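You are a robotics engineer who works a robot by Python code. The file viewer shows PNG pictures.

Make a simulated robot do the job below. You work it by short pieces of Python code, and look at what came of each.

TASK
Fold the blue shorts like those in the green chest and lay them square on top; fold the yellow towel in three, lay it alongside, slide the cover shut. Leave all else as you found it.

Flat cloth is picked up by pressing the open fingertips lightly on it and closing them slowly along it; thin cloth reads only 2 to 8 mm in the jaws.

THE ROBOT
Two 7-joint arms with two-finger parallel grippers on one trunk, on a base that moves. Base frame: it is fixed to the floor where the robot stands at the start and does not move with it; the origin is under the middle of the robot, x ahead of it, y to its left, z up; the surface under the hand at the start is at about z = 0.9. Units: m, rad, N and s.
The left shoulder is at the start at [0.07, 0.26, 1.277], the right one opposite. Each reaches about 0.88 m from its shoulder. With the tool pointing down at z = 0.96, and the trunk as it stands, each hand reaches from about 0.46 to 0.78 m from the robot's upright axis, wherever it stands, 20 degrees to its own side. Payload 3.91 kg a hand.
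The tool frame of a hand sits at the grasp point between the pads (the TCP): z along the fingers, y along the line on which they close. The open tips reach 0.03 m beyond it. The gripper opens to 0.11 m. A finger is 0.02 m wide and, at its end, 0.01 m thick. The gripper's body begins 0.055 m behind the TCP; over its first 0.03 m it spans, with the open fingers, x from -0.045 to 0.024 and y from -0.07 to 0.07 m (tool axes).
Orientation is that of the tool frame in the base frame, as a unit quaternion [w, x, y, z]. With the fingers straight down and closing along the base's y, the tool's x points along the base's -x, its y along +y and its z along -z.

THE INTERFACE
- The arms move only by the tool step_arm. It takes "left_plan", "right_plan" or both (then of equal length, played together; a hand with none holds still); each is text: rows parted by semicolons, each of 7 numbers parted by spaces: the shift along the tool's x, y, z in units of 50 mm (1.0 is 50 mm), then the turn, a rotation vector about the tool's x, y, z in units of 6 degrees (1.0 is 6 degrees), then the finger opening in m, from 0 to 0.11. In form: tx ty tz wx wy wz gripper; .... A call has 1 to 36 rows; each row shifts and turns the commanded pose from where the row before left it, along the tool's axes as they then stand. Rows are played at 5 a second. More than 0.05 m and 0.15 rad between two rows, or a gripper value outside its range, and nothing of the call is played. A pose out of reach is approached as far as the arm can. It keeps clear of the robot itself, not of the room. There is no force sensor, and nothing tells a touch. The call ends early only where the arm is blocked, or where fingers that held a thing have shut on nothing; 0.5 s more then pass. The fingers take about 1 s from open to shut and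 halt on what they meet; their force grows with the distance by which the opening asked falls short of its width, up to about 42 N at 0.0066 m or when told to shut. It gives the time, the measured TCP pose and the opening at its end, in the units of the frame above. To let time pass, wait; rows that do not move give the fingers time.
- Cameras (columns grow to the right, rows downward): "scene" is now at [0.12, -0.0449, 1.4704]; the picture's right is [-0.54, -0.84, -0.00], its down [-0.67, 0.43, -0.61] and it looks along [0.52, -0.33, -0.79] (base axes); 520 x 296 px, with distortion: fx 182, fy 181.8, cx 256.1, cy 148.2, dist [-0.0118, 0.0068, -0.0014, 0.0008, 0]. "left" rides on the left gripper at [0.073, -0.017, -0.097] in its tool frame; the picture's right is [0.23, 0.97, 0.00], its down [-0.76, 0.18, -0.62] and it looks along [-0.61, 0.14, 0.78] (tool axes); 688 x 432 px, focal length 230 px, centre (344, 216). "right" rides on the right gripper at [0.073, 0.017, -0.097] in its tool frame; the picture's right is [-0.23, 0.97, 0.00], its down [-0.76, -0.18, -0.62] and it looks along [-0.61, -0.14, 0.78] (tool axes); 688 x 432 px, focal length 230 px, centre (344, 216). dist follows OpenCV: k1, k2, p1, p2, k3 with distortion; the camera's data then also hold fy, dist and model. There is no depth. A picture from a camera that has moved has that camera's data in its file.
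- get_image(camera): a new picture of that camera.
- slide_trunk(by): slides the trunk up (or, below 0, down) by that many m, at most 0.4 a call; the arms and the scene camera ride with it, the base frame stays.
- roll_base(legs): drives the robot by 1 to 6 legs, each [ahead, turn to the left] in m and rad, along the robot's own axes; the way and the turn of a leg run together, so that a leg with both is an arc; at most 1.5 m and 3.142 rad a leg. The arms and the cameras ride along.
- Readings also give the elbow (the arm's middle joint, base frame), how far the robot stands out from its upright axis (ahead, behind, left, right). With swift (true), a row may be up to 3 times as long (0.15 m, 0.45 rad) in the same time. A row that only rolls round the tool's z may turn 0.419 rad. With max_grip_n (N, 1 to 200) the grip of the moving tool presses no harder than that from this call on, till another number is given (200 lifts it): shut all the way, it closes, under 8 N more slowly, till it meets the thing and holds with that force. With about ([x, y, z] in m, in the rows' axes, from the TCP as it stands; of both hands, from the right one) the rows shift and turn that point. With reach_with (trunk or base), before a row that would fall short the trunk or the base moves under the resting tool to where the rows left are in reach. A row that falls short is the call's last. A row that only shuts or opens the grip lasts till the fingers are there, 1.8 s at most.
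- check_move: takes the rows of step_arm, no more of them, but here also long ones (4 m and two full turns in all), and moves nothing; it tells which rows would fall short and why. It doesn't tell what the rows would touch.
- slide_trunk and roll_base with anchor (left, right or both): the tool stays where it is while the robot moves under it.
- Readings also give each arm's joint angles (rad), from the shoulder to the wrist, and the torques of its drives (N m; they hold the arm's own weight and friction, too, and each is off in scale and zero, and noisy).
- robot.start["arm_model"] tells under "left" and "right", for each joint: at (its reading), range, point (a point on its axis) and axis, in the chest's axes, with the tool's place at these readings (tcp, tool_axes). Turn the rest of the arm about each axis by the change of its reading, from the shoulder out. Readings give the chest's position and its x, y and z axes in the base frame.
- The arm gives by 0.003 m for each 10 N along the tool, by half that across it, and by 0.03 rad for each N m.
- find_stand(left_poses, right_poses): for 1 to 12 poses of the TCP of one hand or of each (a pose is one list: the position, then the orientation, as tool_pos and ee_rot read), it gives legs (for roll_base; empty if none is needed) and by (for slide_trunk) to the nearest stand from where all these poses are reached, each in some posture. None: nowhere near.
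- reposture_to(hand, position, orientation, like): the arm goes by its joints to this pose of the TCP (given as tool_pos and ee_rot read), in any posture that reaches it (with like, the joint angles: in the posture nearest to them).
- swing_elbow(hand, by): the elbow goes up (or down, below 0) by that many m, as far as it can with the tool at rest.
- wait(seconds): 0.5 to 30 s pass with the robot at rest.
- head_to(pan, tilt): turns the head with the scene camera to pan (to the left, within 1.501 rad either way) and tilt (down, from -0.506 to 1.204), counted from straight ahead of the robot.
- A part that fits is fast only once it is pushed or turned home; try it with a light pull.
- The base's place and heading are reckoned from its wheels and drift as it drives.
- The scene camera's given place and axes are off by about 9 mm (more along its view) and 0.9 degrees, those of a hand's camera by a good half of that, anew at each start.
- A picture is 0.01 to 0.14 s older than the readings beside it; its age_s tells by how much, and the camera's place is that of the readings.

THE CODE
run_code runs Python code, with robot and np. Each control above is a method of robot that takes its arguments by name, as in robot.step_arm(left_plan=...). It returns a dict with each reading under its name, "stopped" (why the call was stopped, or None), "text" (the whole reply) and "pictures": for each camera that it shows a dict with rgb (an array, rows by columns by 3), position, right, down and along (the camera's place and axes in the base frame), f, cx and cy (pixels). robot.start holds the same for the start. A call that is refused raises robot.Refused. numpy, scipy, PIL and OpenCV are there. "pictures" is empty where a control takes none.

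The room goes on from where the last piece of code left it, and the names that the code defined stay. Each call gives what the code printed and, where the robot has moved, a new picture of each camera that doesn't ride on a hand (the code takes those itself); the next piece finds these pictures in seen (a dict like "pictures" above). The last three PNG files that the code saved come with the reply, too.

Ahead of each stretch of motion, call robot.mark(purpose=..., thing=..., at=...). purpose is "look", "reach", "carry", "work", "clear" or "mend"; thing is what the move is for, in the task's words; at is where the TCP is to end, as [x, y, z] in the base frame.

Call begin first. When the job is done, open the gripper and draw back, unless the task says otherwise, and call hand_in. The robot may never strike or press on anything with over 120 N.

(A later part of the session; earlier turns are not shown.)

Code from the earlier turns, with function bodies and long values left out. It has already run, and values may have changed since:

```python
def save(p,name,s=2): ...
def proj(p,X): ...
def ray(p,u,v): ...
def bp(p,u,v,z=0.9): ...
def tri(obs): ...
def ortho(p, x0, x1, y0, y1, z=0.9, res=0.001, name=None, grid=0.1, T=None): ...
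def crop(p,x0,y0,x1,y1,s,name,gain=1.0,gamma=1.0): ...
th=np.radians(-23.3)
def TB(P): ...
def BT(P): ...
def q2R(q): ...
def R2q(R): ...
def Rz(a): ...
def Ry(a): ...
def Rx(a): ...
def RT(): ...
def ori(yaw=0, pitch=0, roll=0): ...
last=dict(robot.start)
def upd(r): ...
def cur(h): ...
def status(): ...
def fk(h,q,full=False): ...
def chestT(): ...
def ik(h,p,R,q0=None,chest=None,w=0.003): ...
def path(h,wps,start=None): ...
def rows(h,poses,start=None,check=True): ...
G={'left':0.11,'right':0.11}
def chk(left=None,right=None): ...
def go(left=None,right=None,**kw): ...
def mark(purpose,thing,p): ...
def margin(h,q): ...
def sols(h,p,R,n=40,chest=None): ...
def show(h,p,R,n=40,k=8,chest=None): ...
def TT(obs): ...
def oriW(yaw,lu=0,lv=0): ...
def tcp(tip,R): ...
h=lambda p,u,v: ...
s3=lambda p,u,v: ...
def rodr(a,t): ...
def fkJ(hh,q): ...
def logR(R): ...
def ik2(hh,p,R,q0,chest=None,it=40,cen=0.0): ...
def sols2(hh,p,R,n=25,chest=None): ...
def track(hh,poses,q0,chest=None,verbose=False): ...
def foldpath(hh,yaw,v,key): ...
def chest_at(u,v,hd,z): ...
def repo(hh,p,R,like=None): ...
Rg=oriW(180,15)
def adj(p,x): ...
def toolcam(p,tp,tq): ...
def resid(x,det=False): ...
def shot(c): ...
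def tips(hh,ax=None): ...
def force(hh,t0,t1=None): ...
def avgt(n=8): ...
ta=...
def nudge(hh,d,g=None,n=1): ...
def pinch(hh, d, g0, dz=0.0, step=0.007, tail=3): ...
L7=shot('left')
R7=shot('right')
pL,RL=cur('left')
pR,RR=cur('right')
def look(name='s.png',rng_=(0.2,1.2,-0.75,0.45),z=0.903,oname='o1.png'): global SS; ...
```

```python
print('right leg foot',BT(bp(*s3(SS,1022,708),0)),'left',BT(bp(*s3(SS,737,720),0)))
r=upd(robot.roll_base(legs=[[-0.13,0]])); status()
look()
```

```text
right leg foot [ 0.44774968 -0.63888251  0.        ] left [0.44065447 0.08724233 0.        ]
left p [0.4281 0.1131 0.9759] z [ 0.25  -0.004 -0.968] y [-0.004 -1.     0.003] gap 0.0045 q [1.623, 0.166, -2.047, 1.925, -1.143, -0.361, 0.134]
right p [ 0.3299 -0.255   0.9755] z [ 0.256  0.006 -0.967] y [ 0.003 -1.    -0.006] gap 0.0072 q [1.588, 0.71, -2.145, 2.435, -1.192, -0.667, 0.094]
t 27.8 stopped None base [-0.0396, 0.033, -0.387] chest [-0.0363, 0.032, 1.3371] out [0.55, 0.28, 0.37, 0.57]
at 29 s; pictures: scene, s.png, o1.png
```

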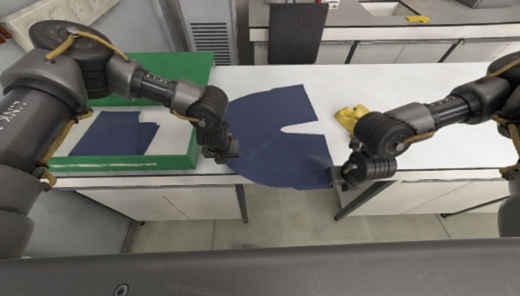

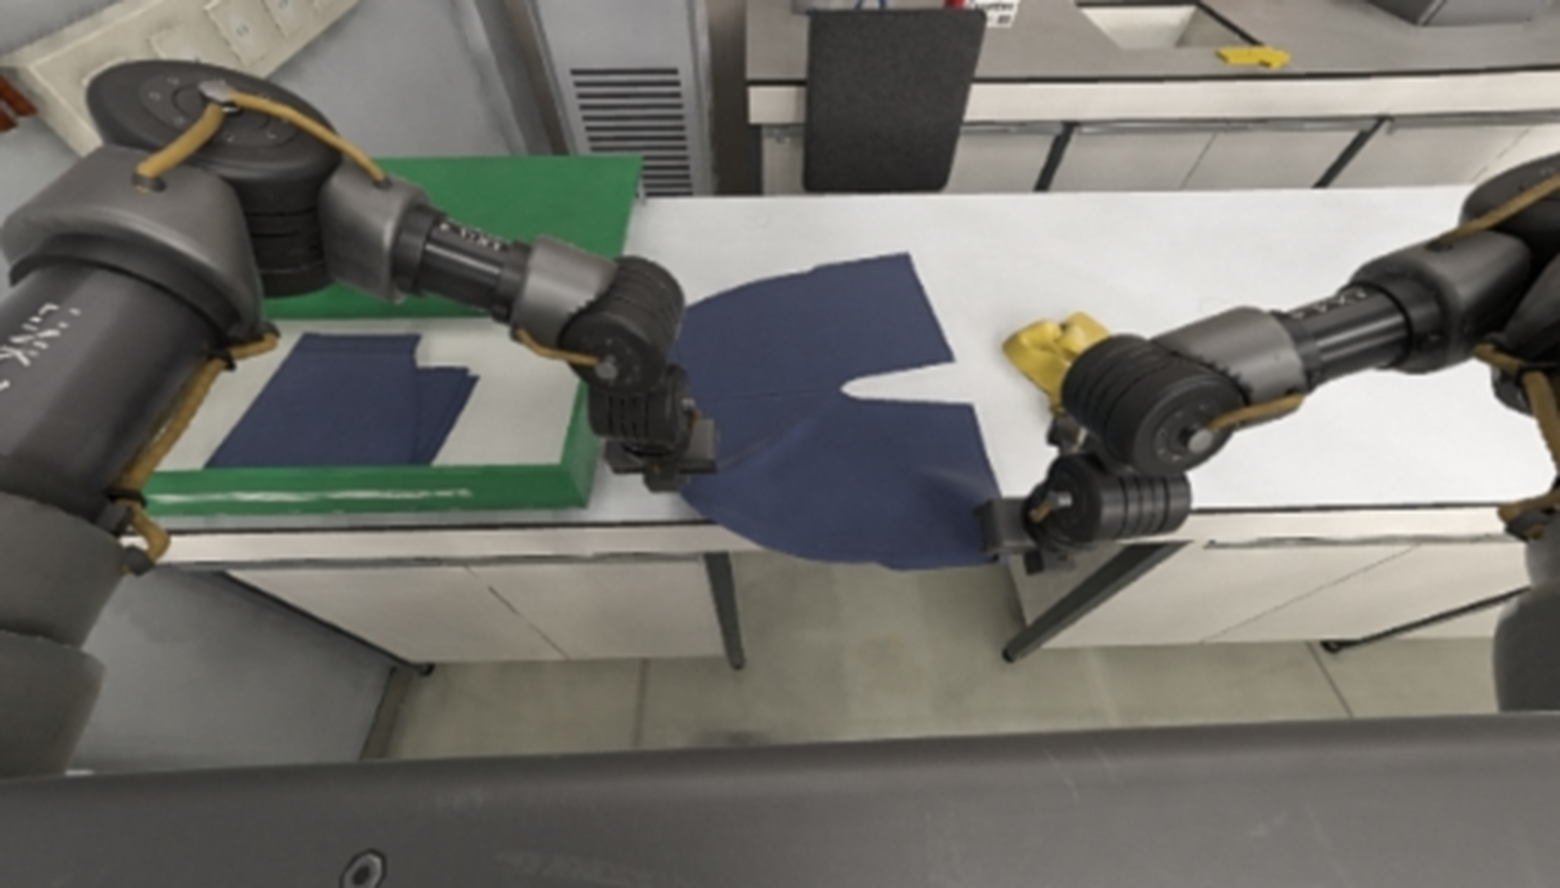

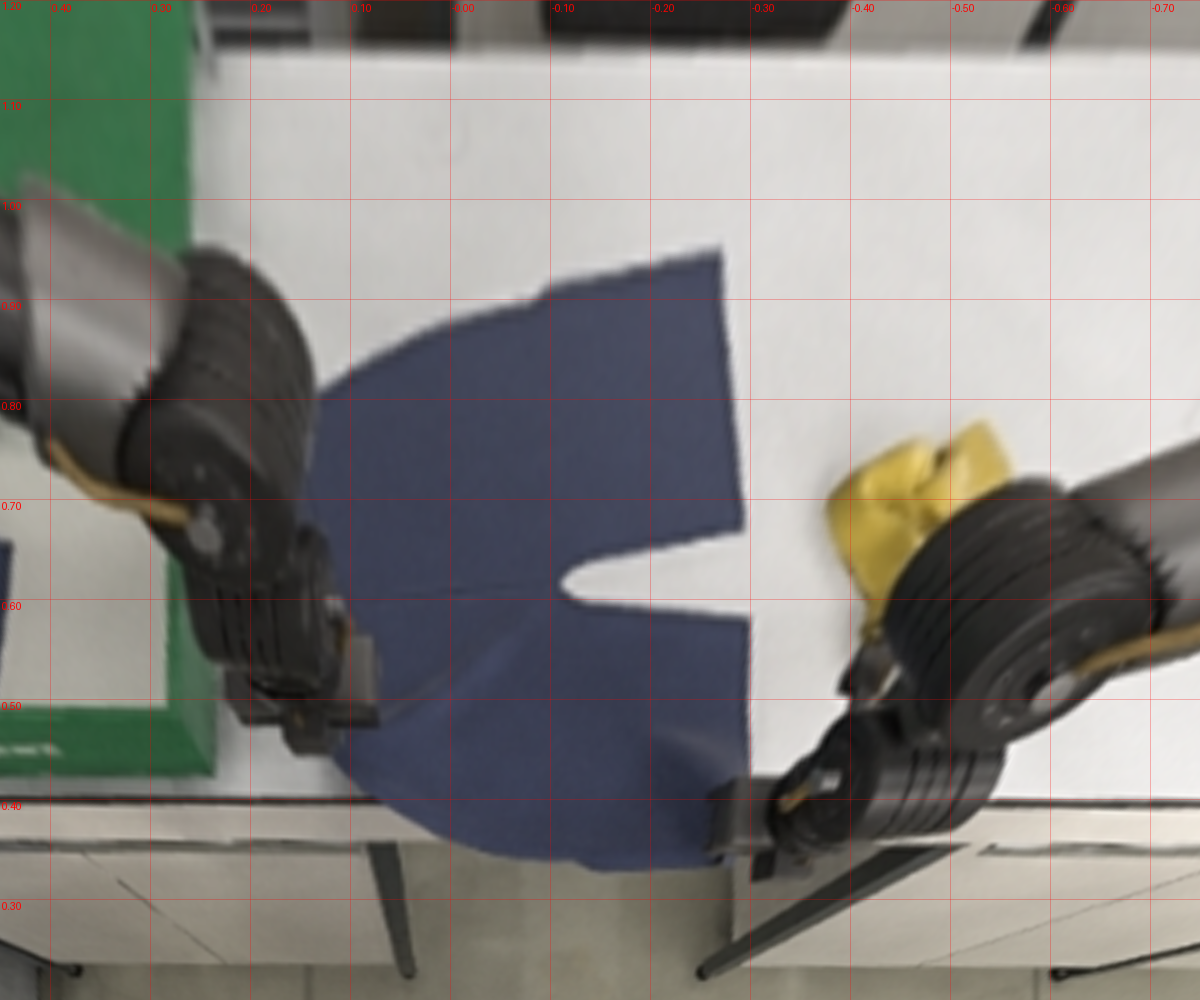

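```python
def W(tip,R,g,n): return (tcp(tip,R),R,g,n)
pl=path('left',[W((0.395,0.110,0.995),oriW(180,0),0,8)])
pr=path('right',[W((0.32,-0.25,1.075),oriW(180,-3),0,8)])
chk(left=pl,right=pr)
mark("work","blue shorts, first fold: near leg over the far one",pr[-1][0])
r=go(left=pl,right=pr); look()
```

```text
every row is in reach
left at [0.3941 0.1098 1.0255] err [-0.0009 -0.0002  0.0005] rot err 0.3 gap 0.0045 q [1.703, 0.192, -1.941, 1.941, -1.203, -0.002, 0.136]
right at [ 0.3208 -0.2497  1.1049] err [-0.0008  0.0003 -0.0001] rot err 0.3 gap 0.0039 q [1.983, 0.738, -2.016, 2.45, -1.237, 0.122, 0.106]
t 30.9 stopped None chest z 1.3378
at 31 s; pictures: scene, s.png, o1.png
```

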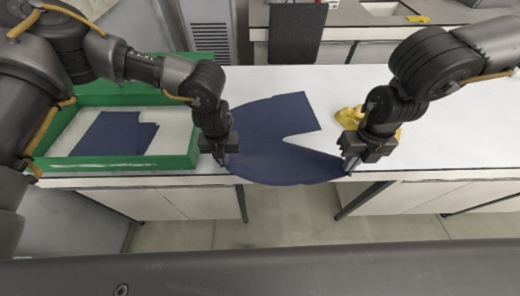

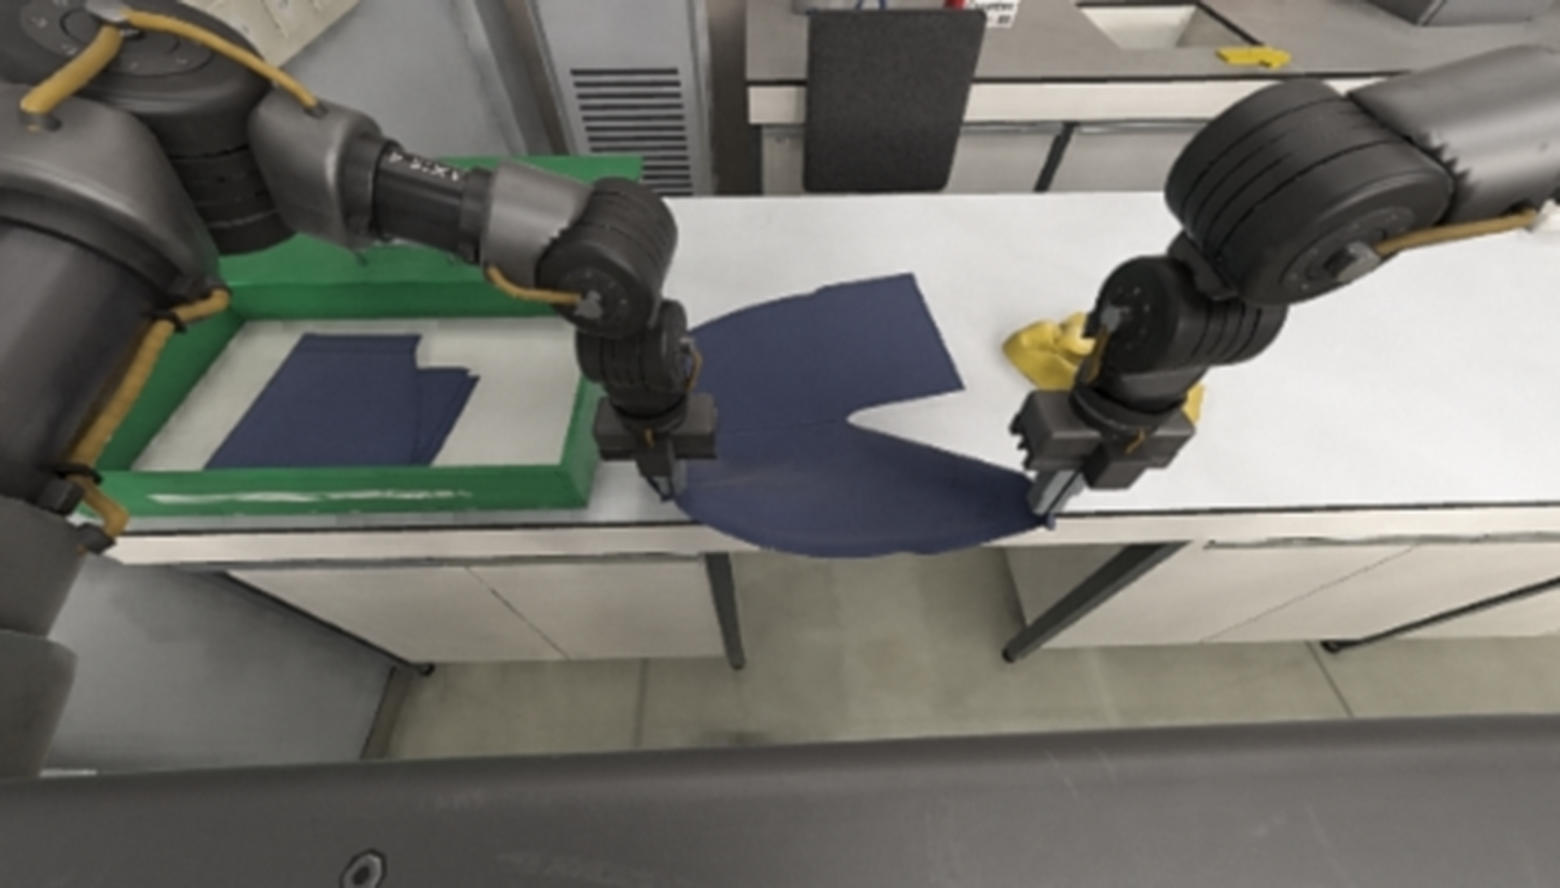

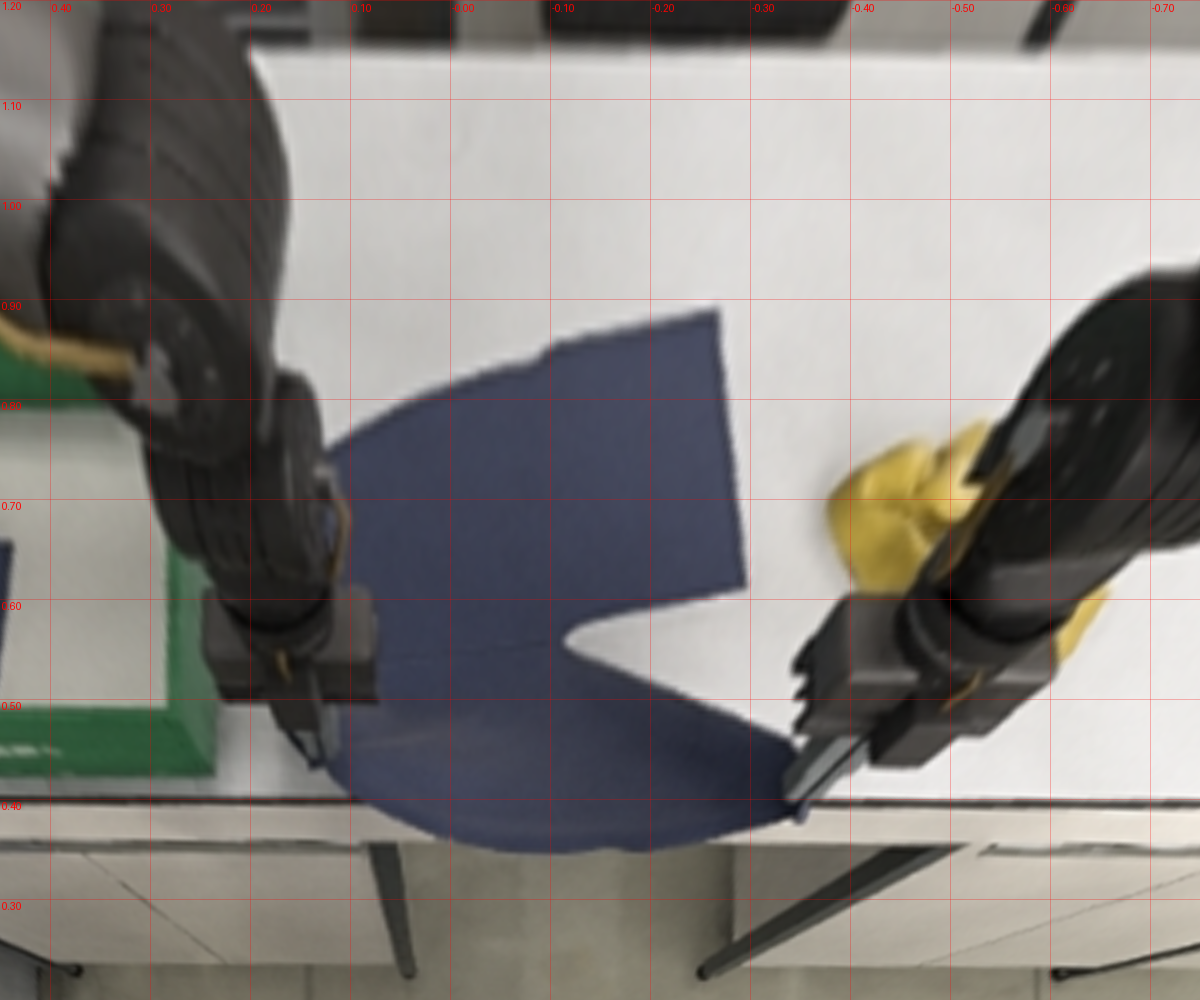

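```python
def hands(g=1.4):
    global LL,RR_
    LL=shot('left');RR_=shot('right'); crop(LL,0,0,688,330,2,'l.png',g,0.8); crop(RR_,0,0,688,330,2,'r.png',g*1.2,0.8)
hands()
```

```text
at 31 s; pictures: l.png, r.png
```

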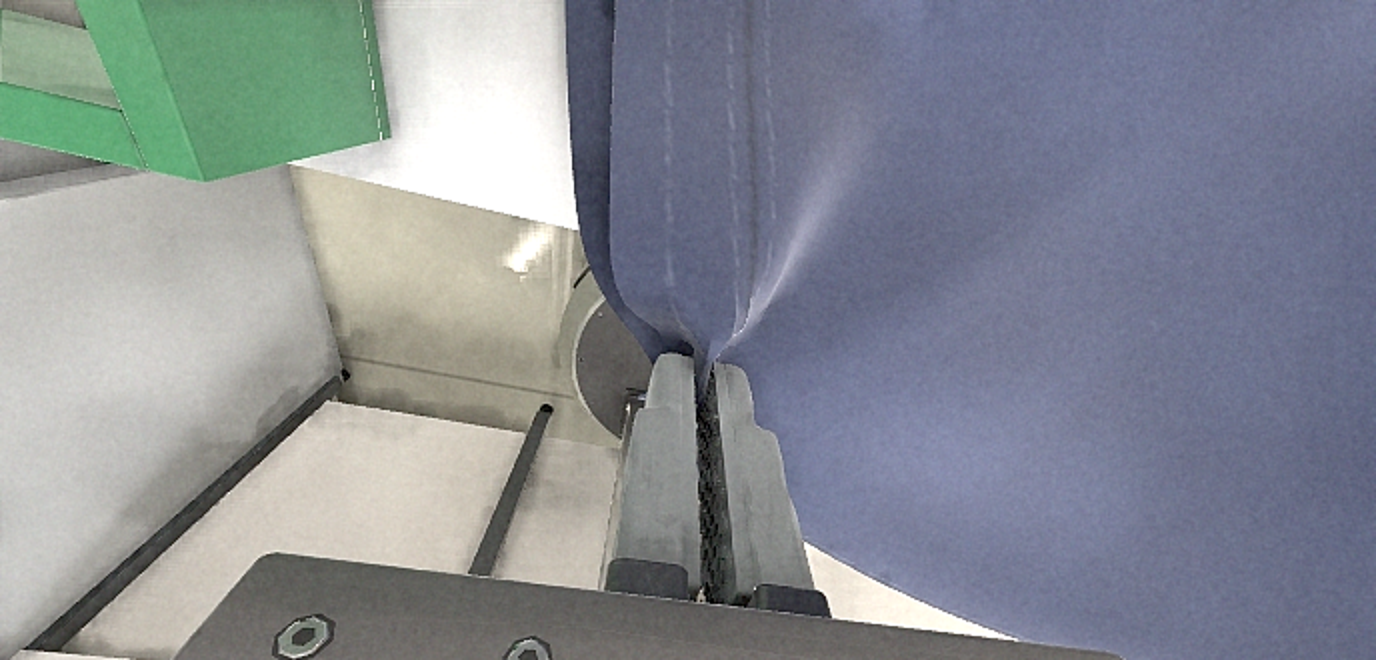

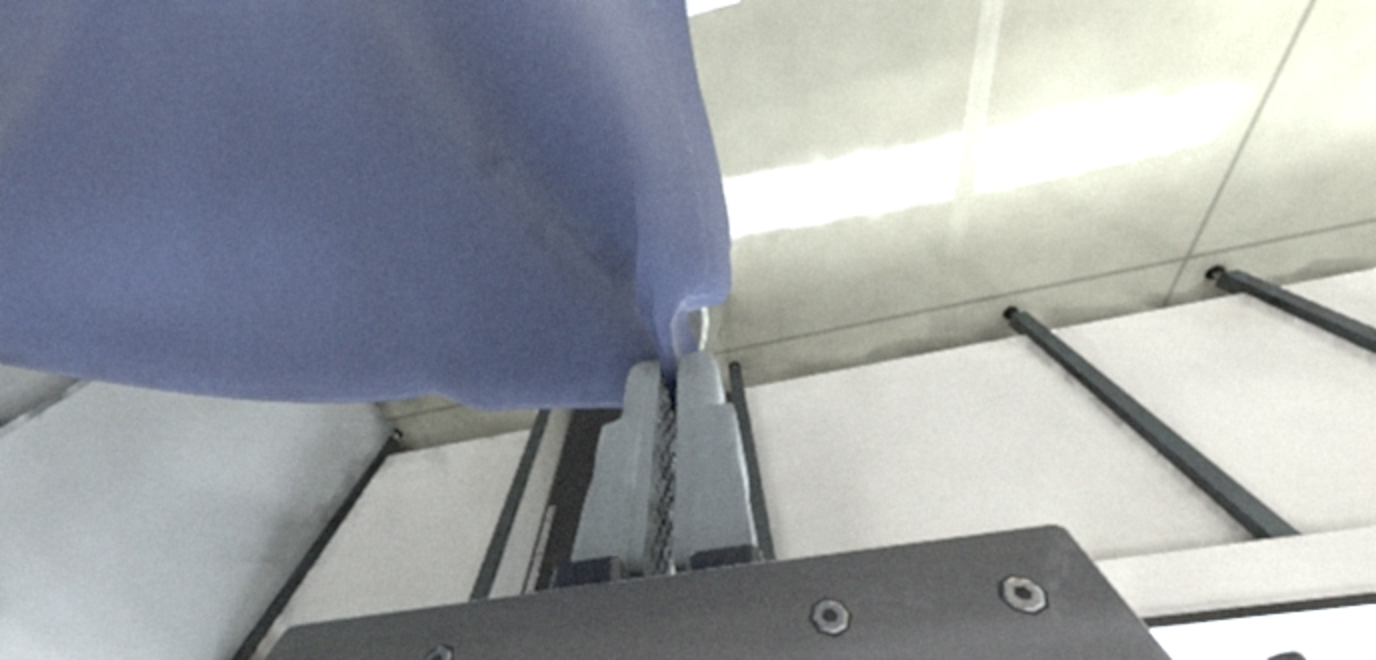

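```python
pl=path('left',[W((0.39,0.110,1.02),oriW(180,-3),0,4),W((0.46,0.112,1.05),oriW(180,-6),0,4),W((0.53,0.114,1.05),oriW(180,-10),0,4)])
pr=path('right',[W((0.32,-0.25,1.128),oriW(180,-6),0,4),W((0.43,-0.247,1.165),oriW(180,-8),0,4),W((0.545,-0.243,1.16),oriW(180,-10),0,4)])
chk(left=pl,right=pr)
ch=chest_at(0.115,0.035,12,1.337)
for hh,P in(('left',pl),('right',pr)):
    q=track(hh,P,last[hh+'_joint angles'])[-1][0]; print(ik2(hh,P[-1][0],P[-1][1],q,ch,cen=0.1))
```

```text
every row is in reach
(array([ 1.87629394, -0.08373968, -1.98752247,  1.7075133 , -1.0922337 ,  0.41823584,  0.00600629]), np.float64(7.743110899451296e-06), np.float64(7.589410913883145e-05), array([0.49477896, 0.32082478, 1.43787303]))
(array([ 2.37968785,  0.93603708, -2.25266356,  2.26983475, -1.31512806,  0.51938388, -0.14932664]), np.float64(1.7531439127114532e-05), np.float64(6.77495074648422e-05), array([ 0.47615376, -0.45078583,  1.49996007]))
at 31 s; pictures: scene
```

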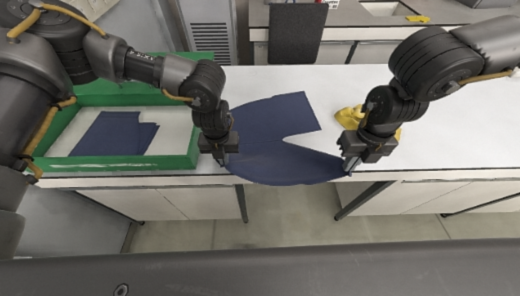

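```python
mark("work","blue shorts, first fold: near leg over the far one",pr[-1][0])
r=go(left=pl,right=pr); look(); RR_=shot('right'); crop(RR_,0,0,688,330,2,'r.png',1.6,0.8)
```

```text
left at [0.5352 0.1132 1.0797] err [-0.     -0.0008  0.0002] rot err 0.3 gap 0.0042 q [1.813, -0.007, -2.155, 1.136, -1.211, 0.616, -0.464]
right at [ 0.5499 -0.2438  1.1897] err [-0.0003 -0.0008  0.0002] rot err 0.4 gap 0.0039 q [2.082, 0.302, -2.342, 1.265, -1.272, 0.782, -0.728]
t 34.1 stopped None chest z 1.3376
at 36 s; pictures: scene, s.png, o1.png, r.png
```

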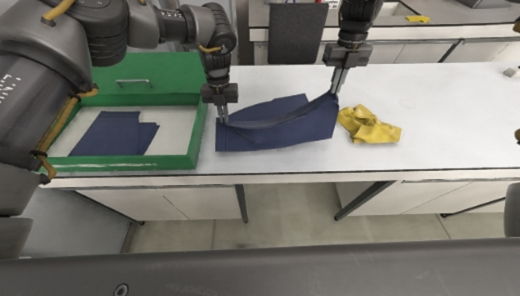

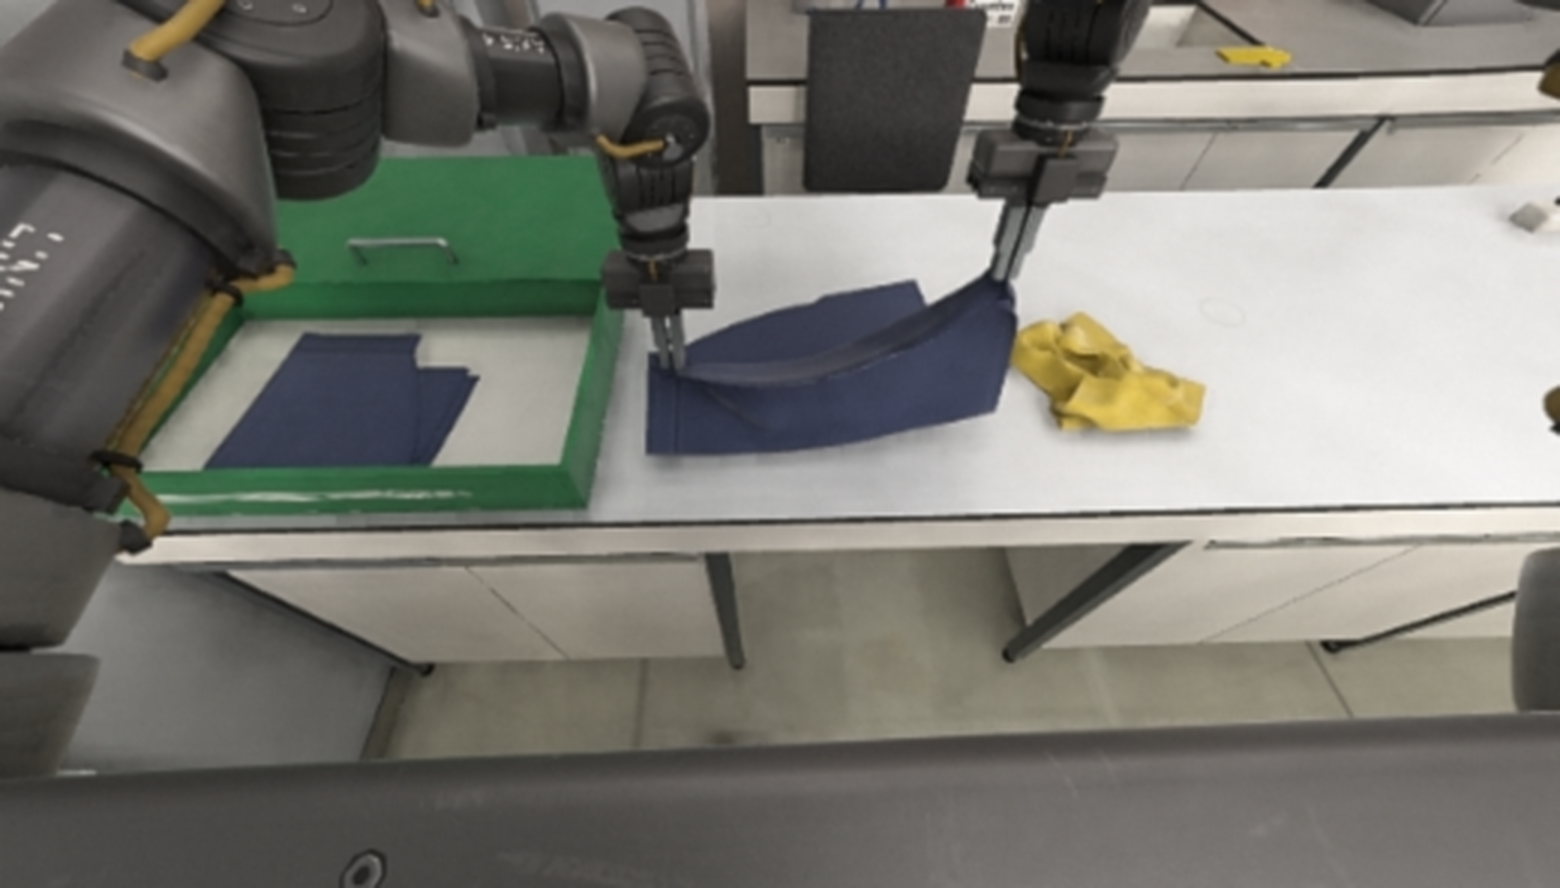

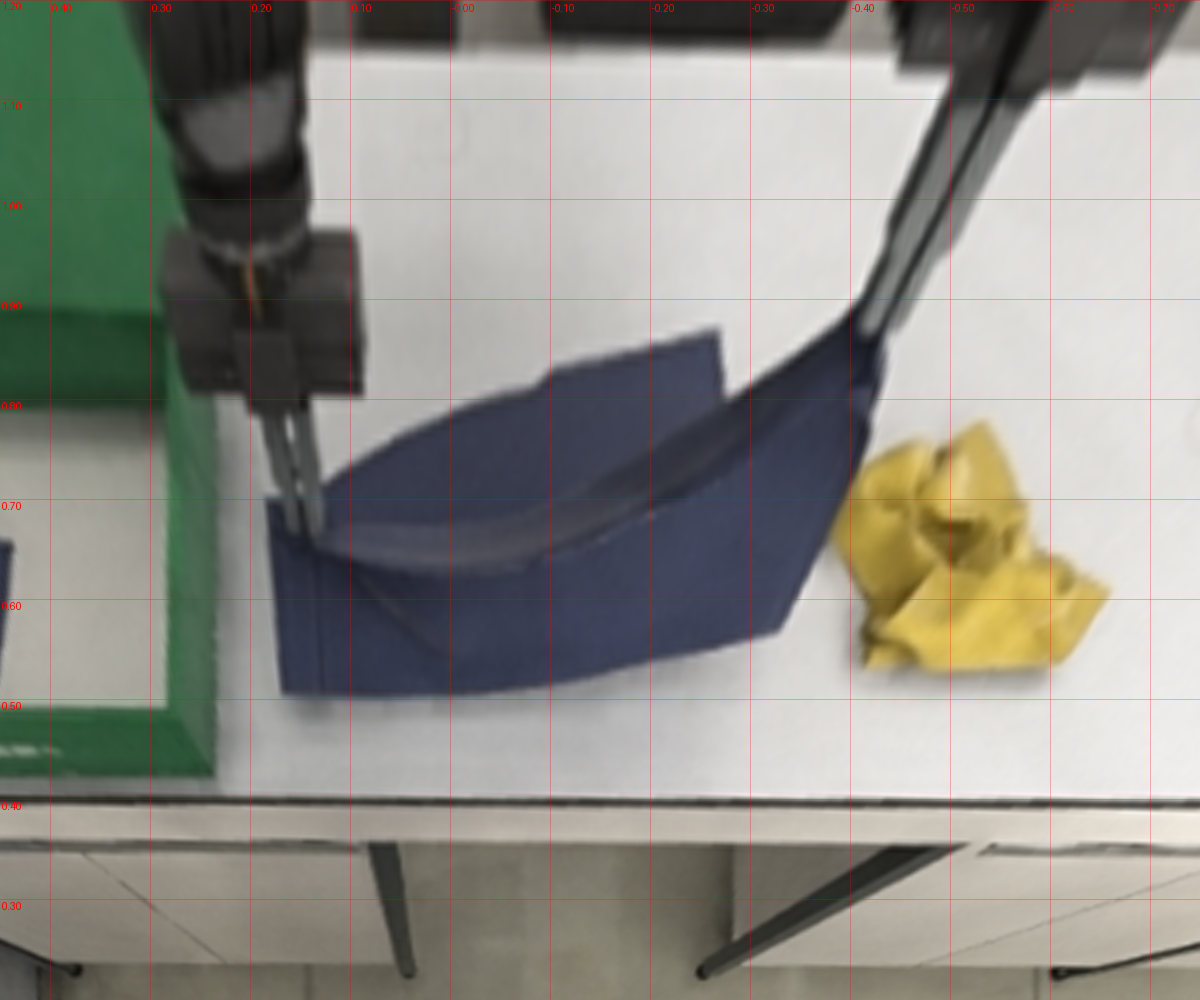

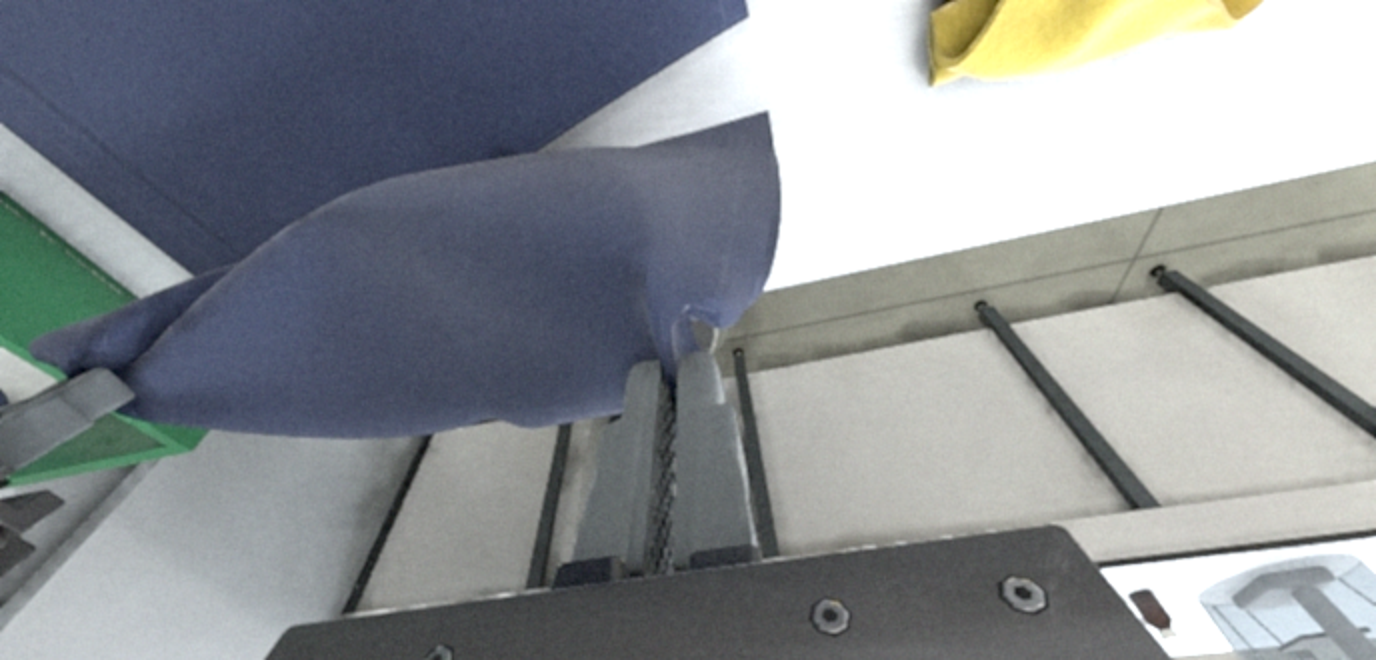

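```python
def basepose():
    b=last['robot x, y, heading']; p=BT(np.array([b[0],b[1],0.])); return p[0].round(4),p[1].round(4),round(np.degrees(b[2]-th),2)
print(basepose())
r=upd(robot.roll_base(legs=[[0.165,0.20]],anchor='both')); status(); print(basepose())
look(); hands()
```

```text
(np.float64(-0.0494), np.float64(0.0146), np.float64(1.13))
left p [0.5437 0.1149 1.0795] z [-0.171  0.002 -0.985] y [-0.006 -1.    -0.001] gap 0.0042 q [1.817, -0.077, -1.899, 1.684, -1.206, 0.377, -0.04]
right p [ 0.5585 -0.2423  1.1891] z [-0.174  0.005 -0.985] y [ 0.002 -1.    -0.005] gap 0.0039 q [2.37, 0.969, -2.222, 2.286, -1.344, 0.518, -0.145]
t 40.7 stopped None base [0.1283, -0.0151, -0.184] chest [0.1286, -0.0164, 1.3375] out [0.55, 0.28, 0.32, 0.64]
(np.float64(0.1238), np.float64(0.0369), np.float64(12.76))
at 42 s; pictures: scene, o1.png, l.png, r.png
```

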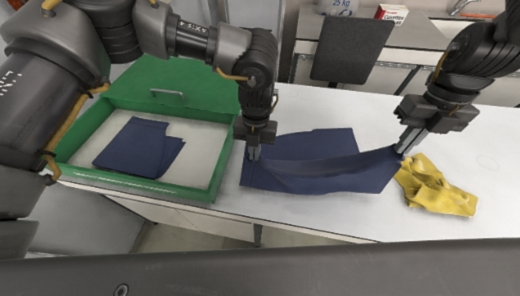

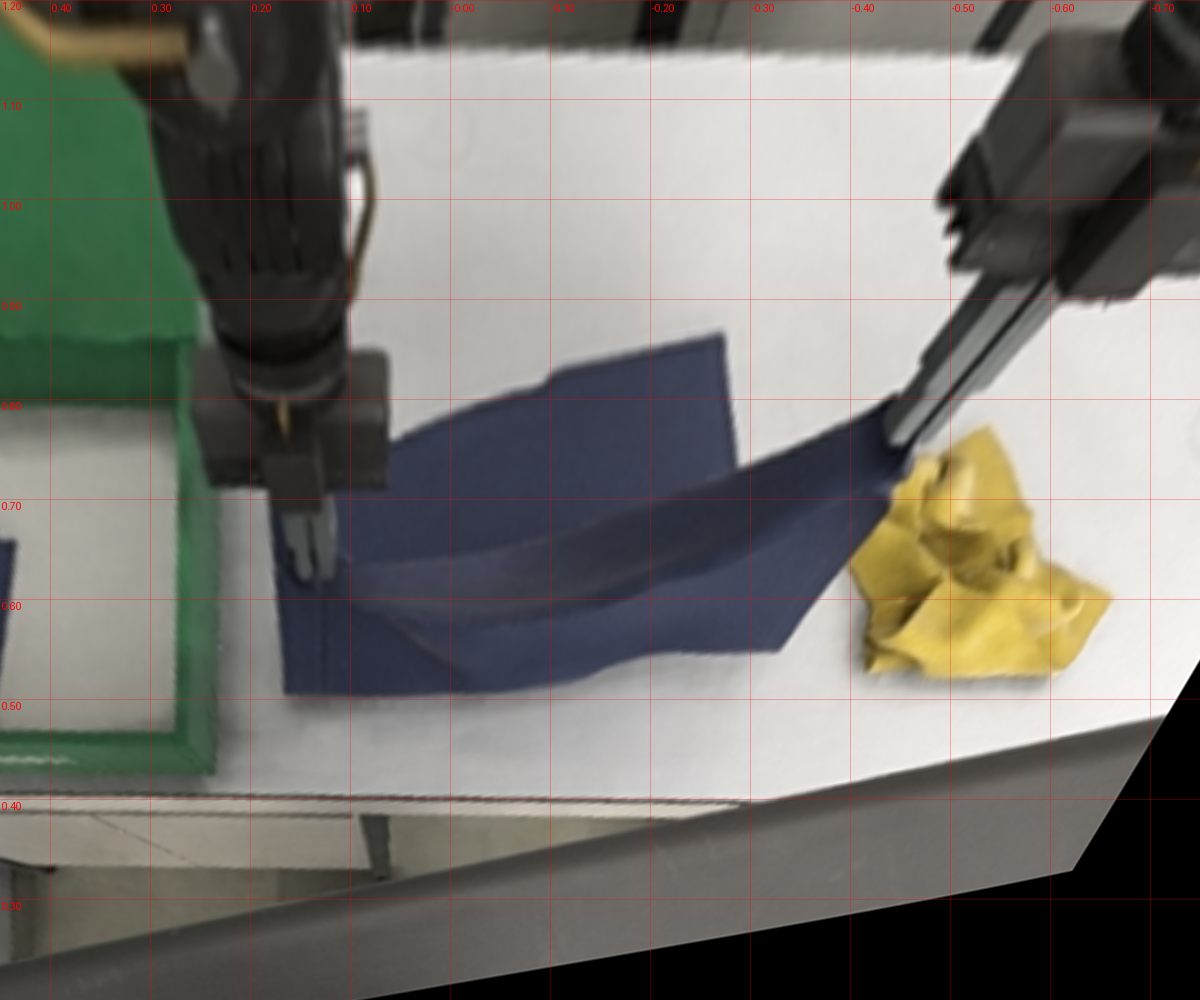

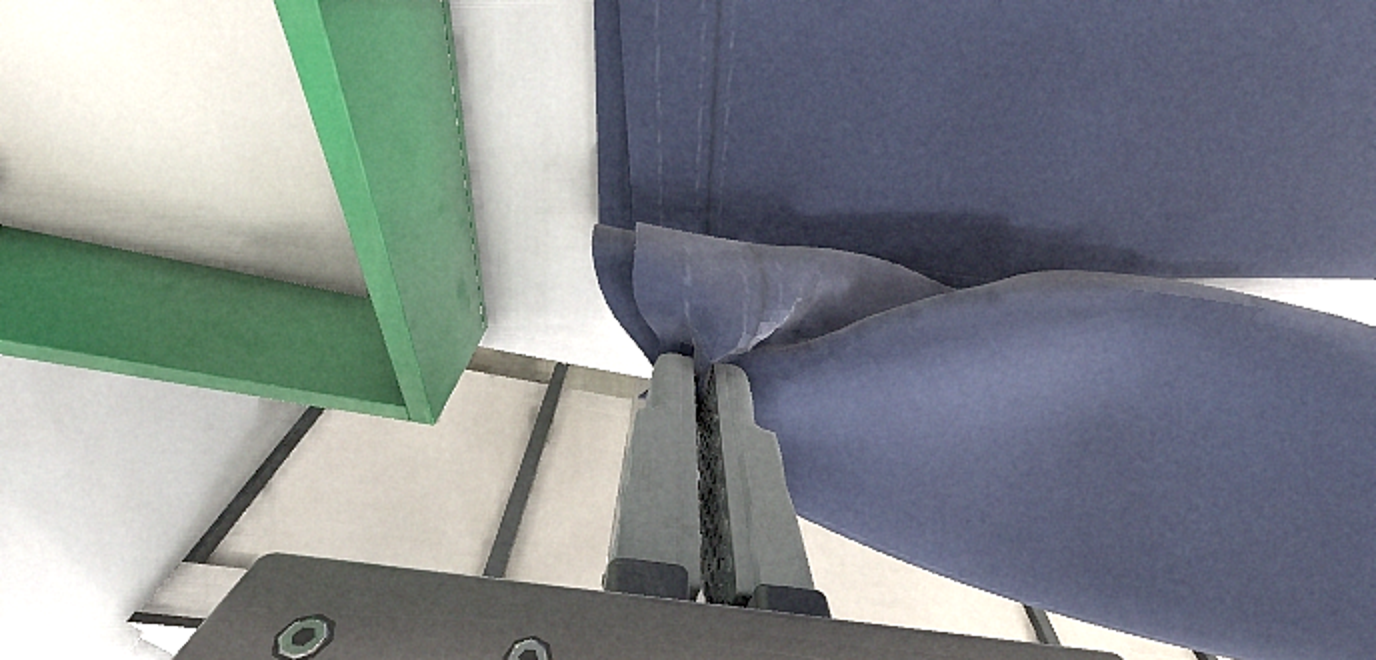

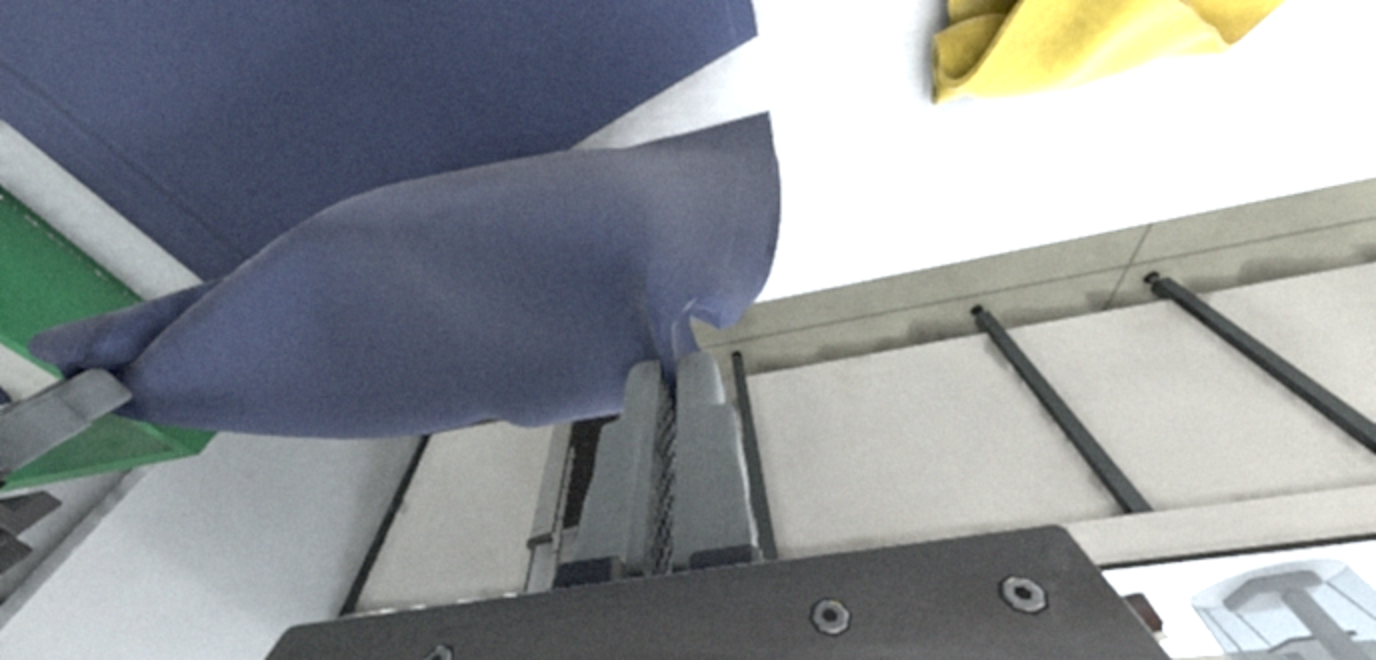

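```python
for lr,ll in((-15,-20),(-22,-30),(-30,-40)):
    pl=path('left',[W((0.595,0.119,1.01),oriW(183,(ll-10)/2),0,6),W((0.635,0.123,0.955),oriW(185,ll),0,6)])
    pr=path('right',[W((0.685,-0.234,1.07),oriW(183,(lr-10)/2),0,6),W((0.785,-0.224,0.96),oriW(185,lr),0,6)])
    print(lr,ll); chk(left=pl,right=pr)
```

```text
-15 -20
every row is in reach
-22 -30
left hand would fall short: row 10, 11, 12 (row 10: joint 2, 3 at its end (1 is at the shoulder); short by 0.011 m and 0.035 rad; the last pose is in reach with the trunk moved by -0.2 m; with reach_with the robot looks for a place from which the rows are in reach)
right hand would fall short: row 12 (row 12: joint 3 at its end (1 is at the shoulder); short by 0.018 m and 0.017 rad; another posture of the arm reaches the last pose; with reach_with the robot looks for a place from which the rows are in reach)
-30 -40
left hand would fall short: row 8, 9, 10, 11, 12 (row 8: joint 2, 3 at its end (1 is at the shoulder); short by 0.009 m and 0.035 rad; the last pose is in reach with the trunk moved by -0.25 m; with reach_with the robot looks for a place from which the rows are in reach)
right hand would fall short: row 10, 11, 12 (row 10: joint 3, 5 at its end (1 is at the shoulder); short by 0.011 m and 0.017 rad; another posture of the arm reaches the last pose; with reach_with the robot looks for a place from which the rows are in reach)
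at 42 s; pictures: scene
```

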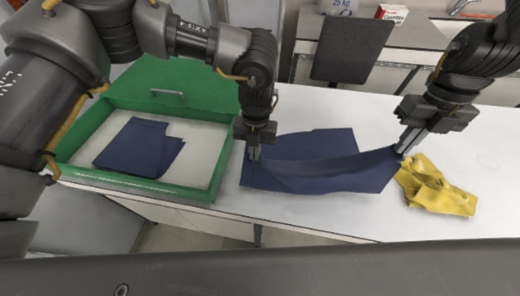

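```python
lr,ll=-15,-20
pl=path('left',[W((0.595,0.119,1.01),oriW(183,(ll-10)/2),0,6),W((0.635,0.123,0.955),oriW(185,ll),0,6)])
pr=path('right',[W((0.685,-0.234,1.07),oriW(183,(lr-10)/2),0,6),W((0.785,-0.224,0.96),oriW(185,lr),0,6)])
mark("work","blue shorts, first fold: near leg over the far one",pr[-1][0])
r=go(left=pl,right=pr); look(); hands()
```

```text
left at [0.6454 0.1232 0.9836] err [0.0001 0.0002 0.0004] rot err 0.2 gap 0.0042 q [1.634, -0.408, -2.485, 0.826, -1.007, 0.949, -0.38]
right at [ 0.7922 -0.2241  0.9886] err [-0.0006 -0.0001 -0.0004] rot err 0.1 gap 0.0039 q [1.632, 0.414, -2.395, 0.846, -1.187, 0.723, -0.991]
t 45.2 stopped None chest z 1.3375
at 46 s; pictures: scene, o1.png, l.png, r.png
```

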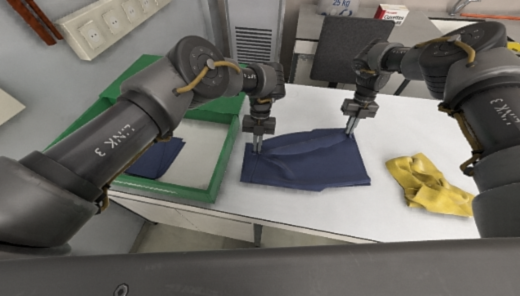

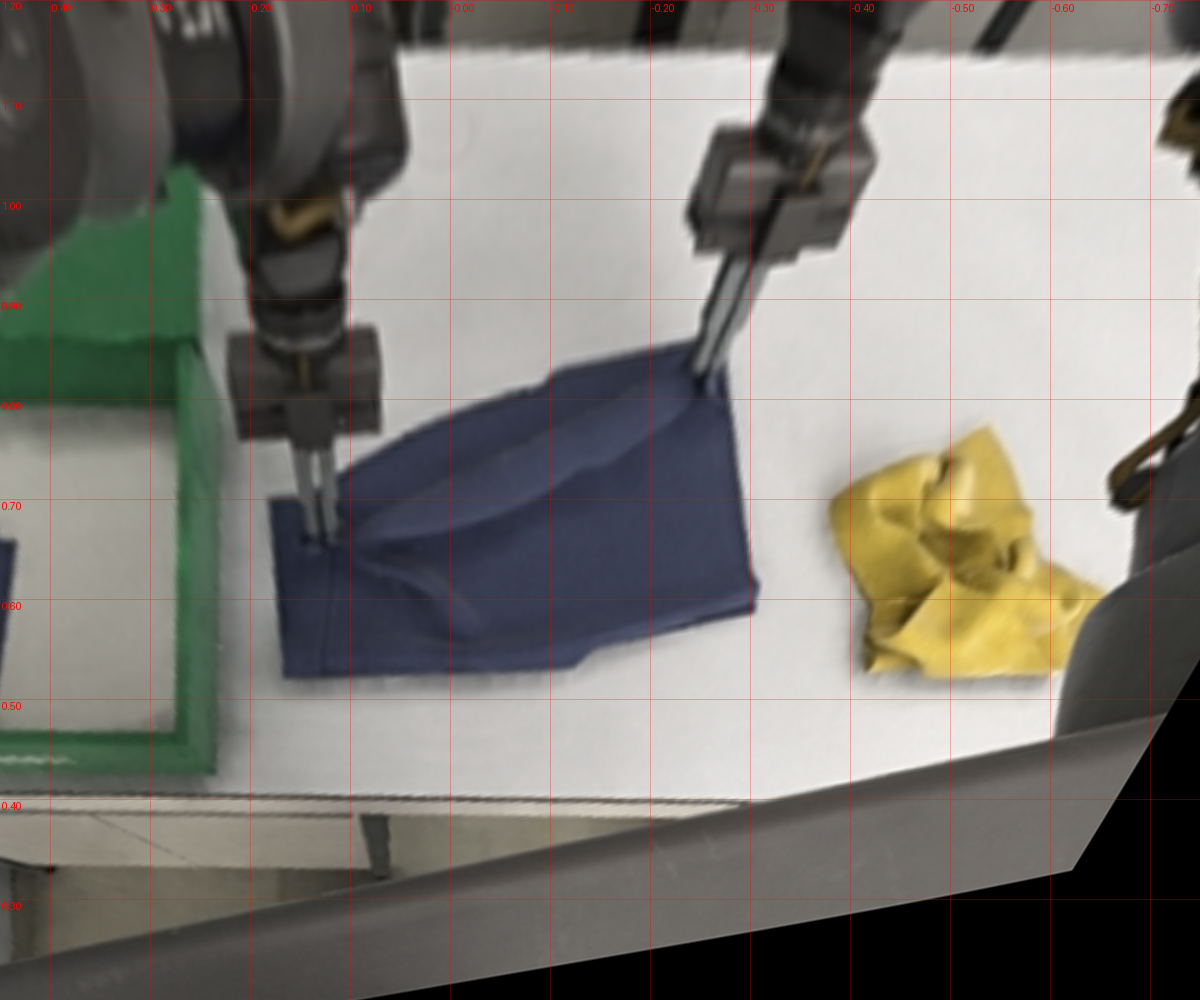

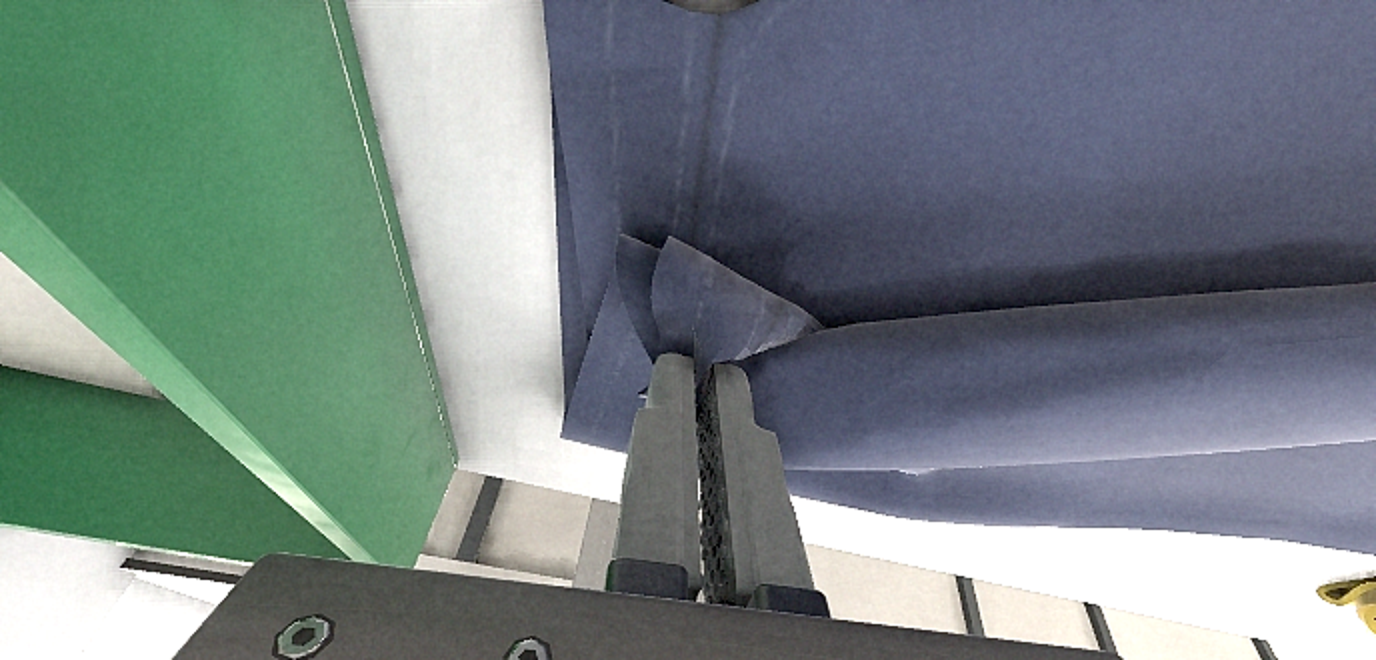

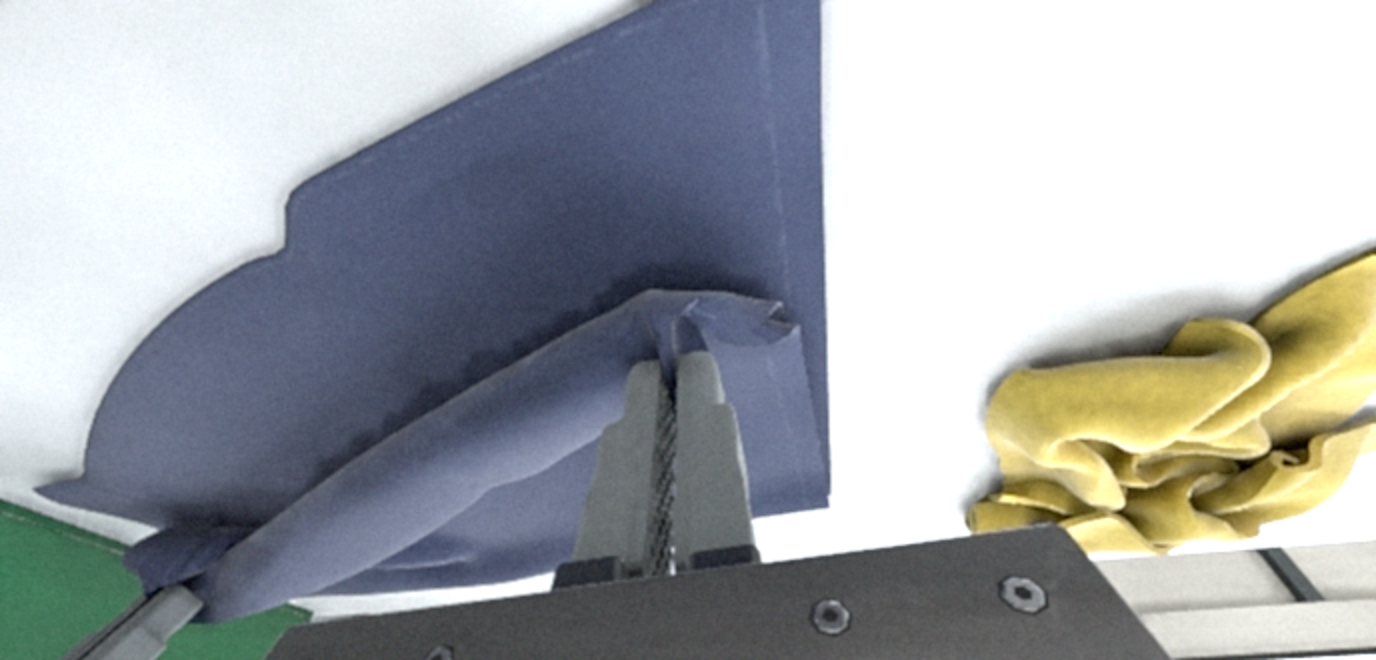

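```python
pl=path('left',[W((0.628,0.136,0.953),oriW(185,-19),0.04,3),W((0.63,0.138,0.957),oriW(185,-17),0.05,2),W((0.65,0.125,1.06),oriW(185,0),0.05,6)])
pr=path('right',[W((0.787,-0.238,0.958),oriW(185,-15),0.04,3),W((0.79,-0.24,0.962),oriW(185,-14),0.05,2),W((0.82,-0.225,1.07),oriW(185,5),0.05,6)])
chk(left=pl,right=pr)
mark("clear","blue shorts",pr[-1][0])
r=go(left=pl,right=pr); look(); hands()
```

```text
every row is in reach
left at [0.6489 0.1241 1.0895] err [-0.0011 -0.0009 -0.0005] rot err 0.3 gap 0.0504 q [1.843, -0.145, -2.0, 1.351, -1.173, 0.368, -0.195]
right at [ 0.8165 -0.2253  1.1003] err [-0.0009 -0.0003  0.0004] rot err 0.3 gap 0.0504 q [1.901, 0.653, -2.19, 1.321, -1.176, 0.283, -0.773]
t 49.1 stopped None chest z 1.339
at 49 s; pictures: scene, o1.png, l.png, r.png
```

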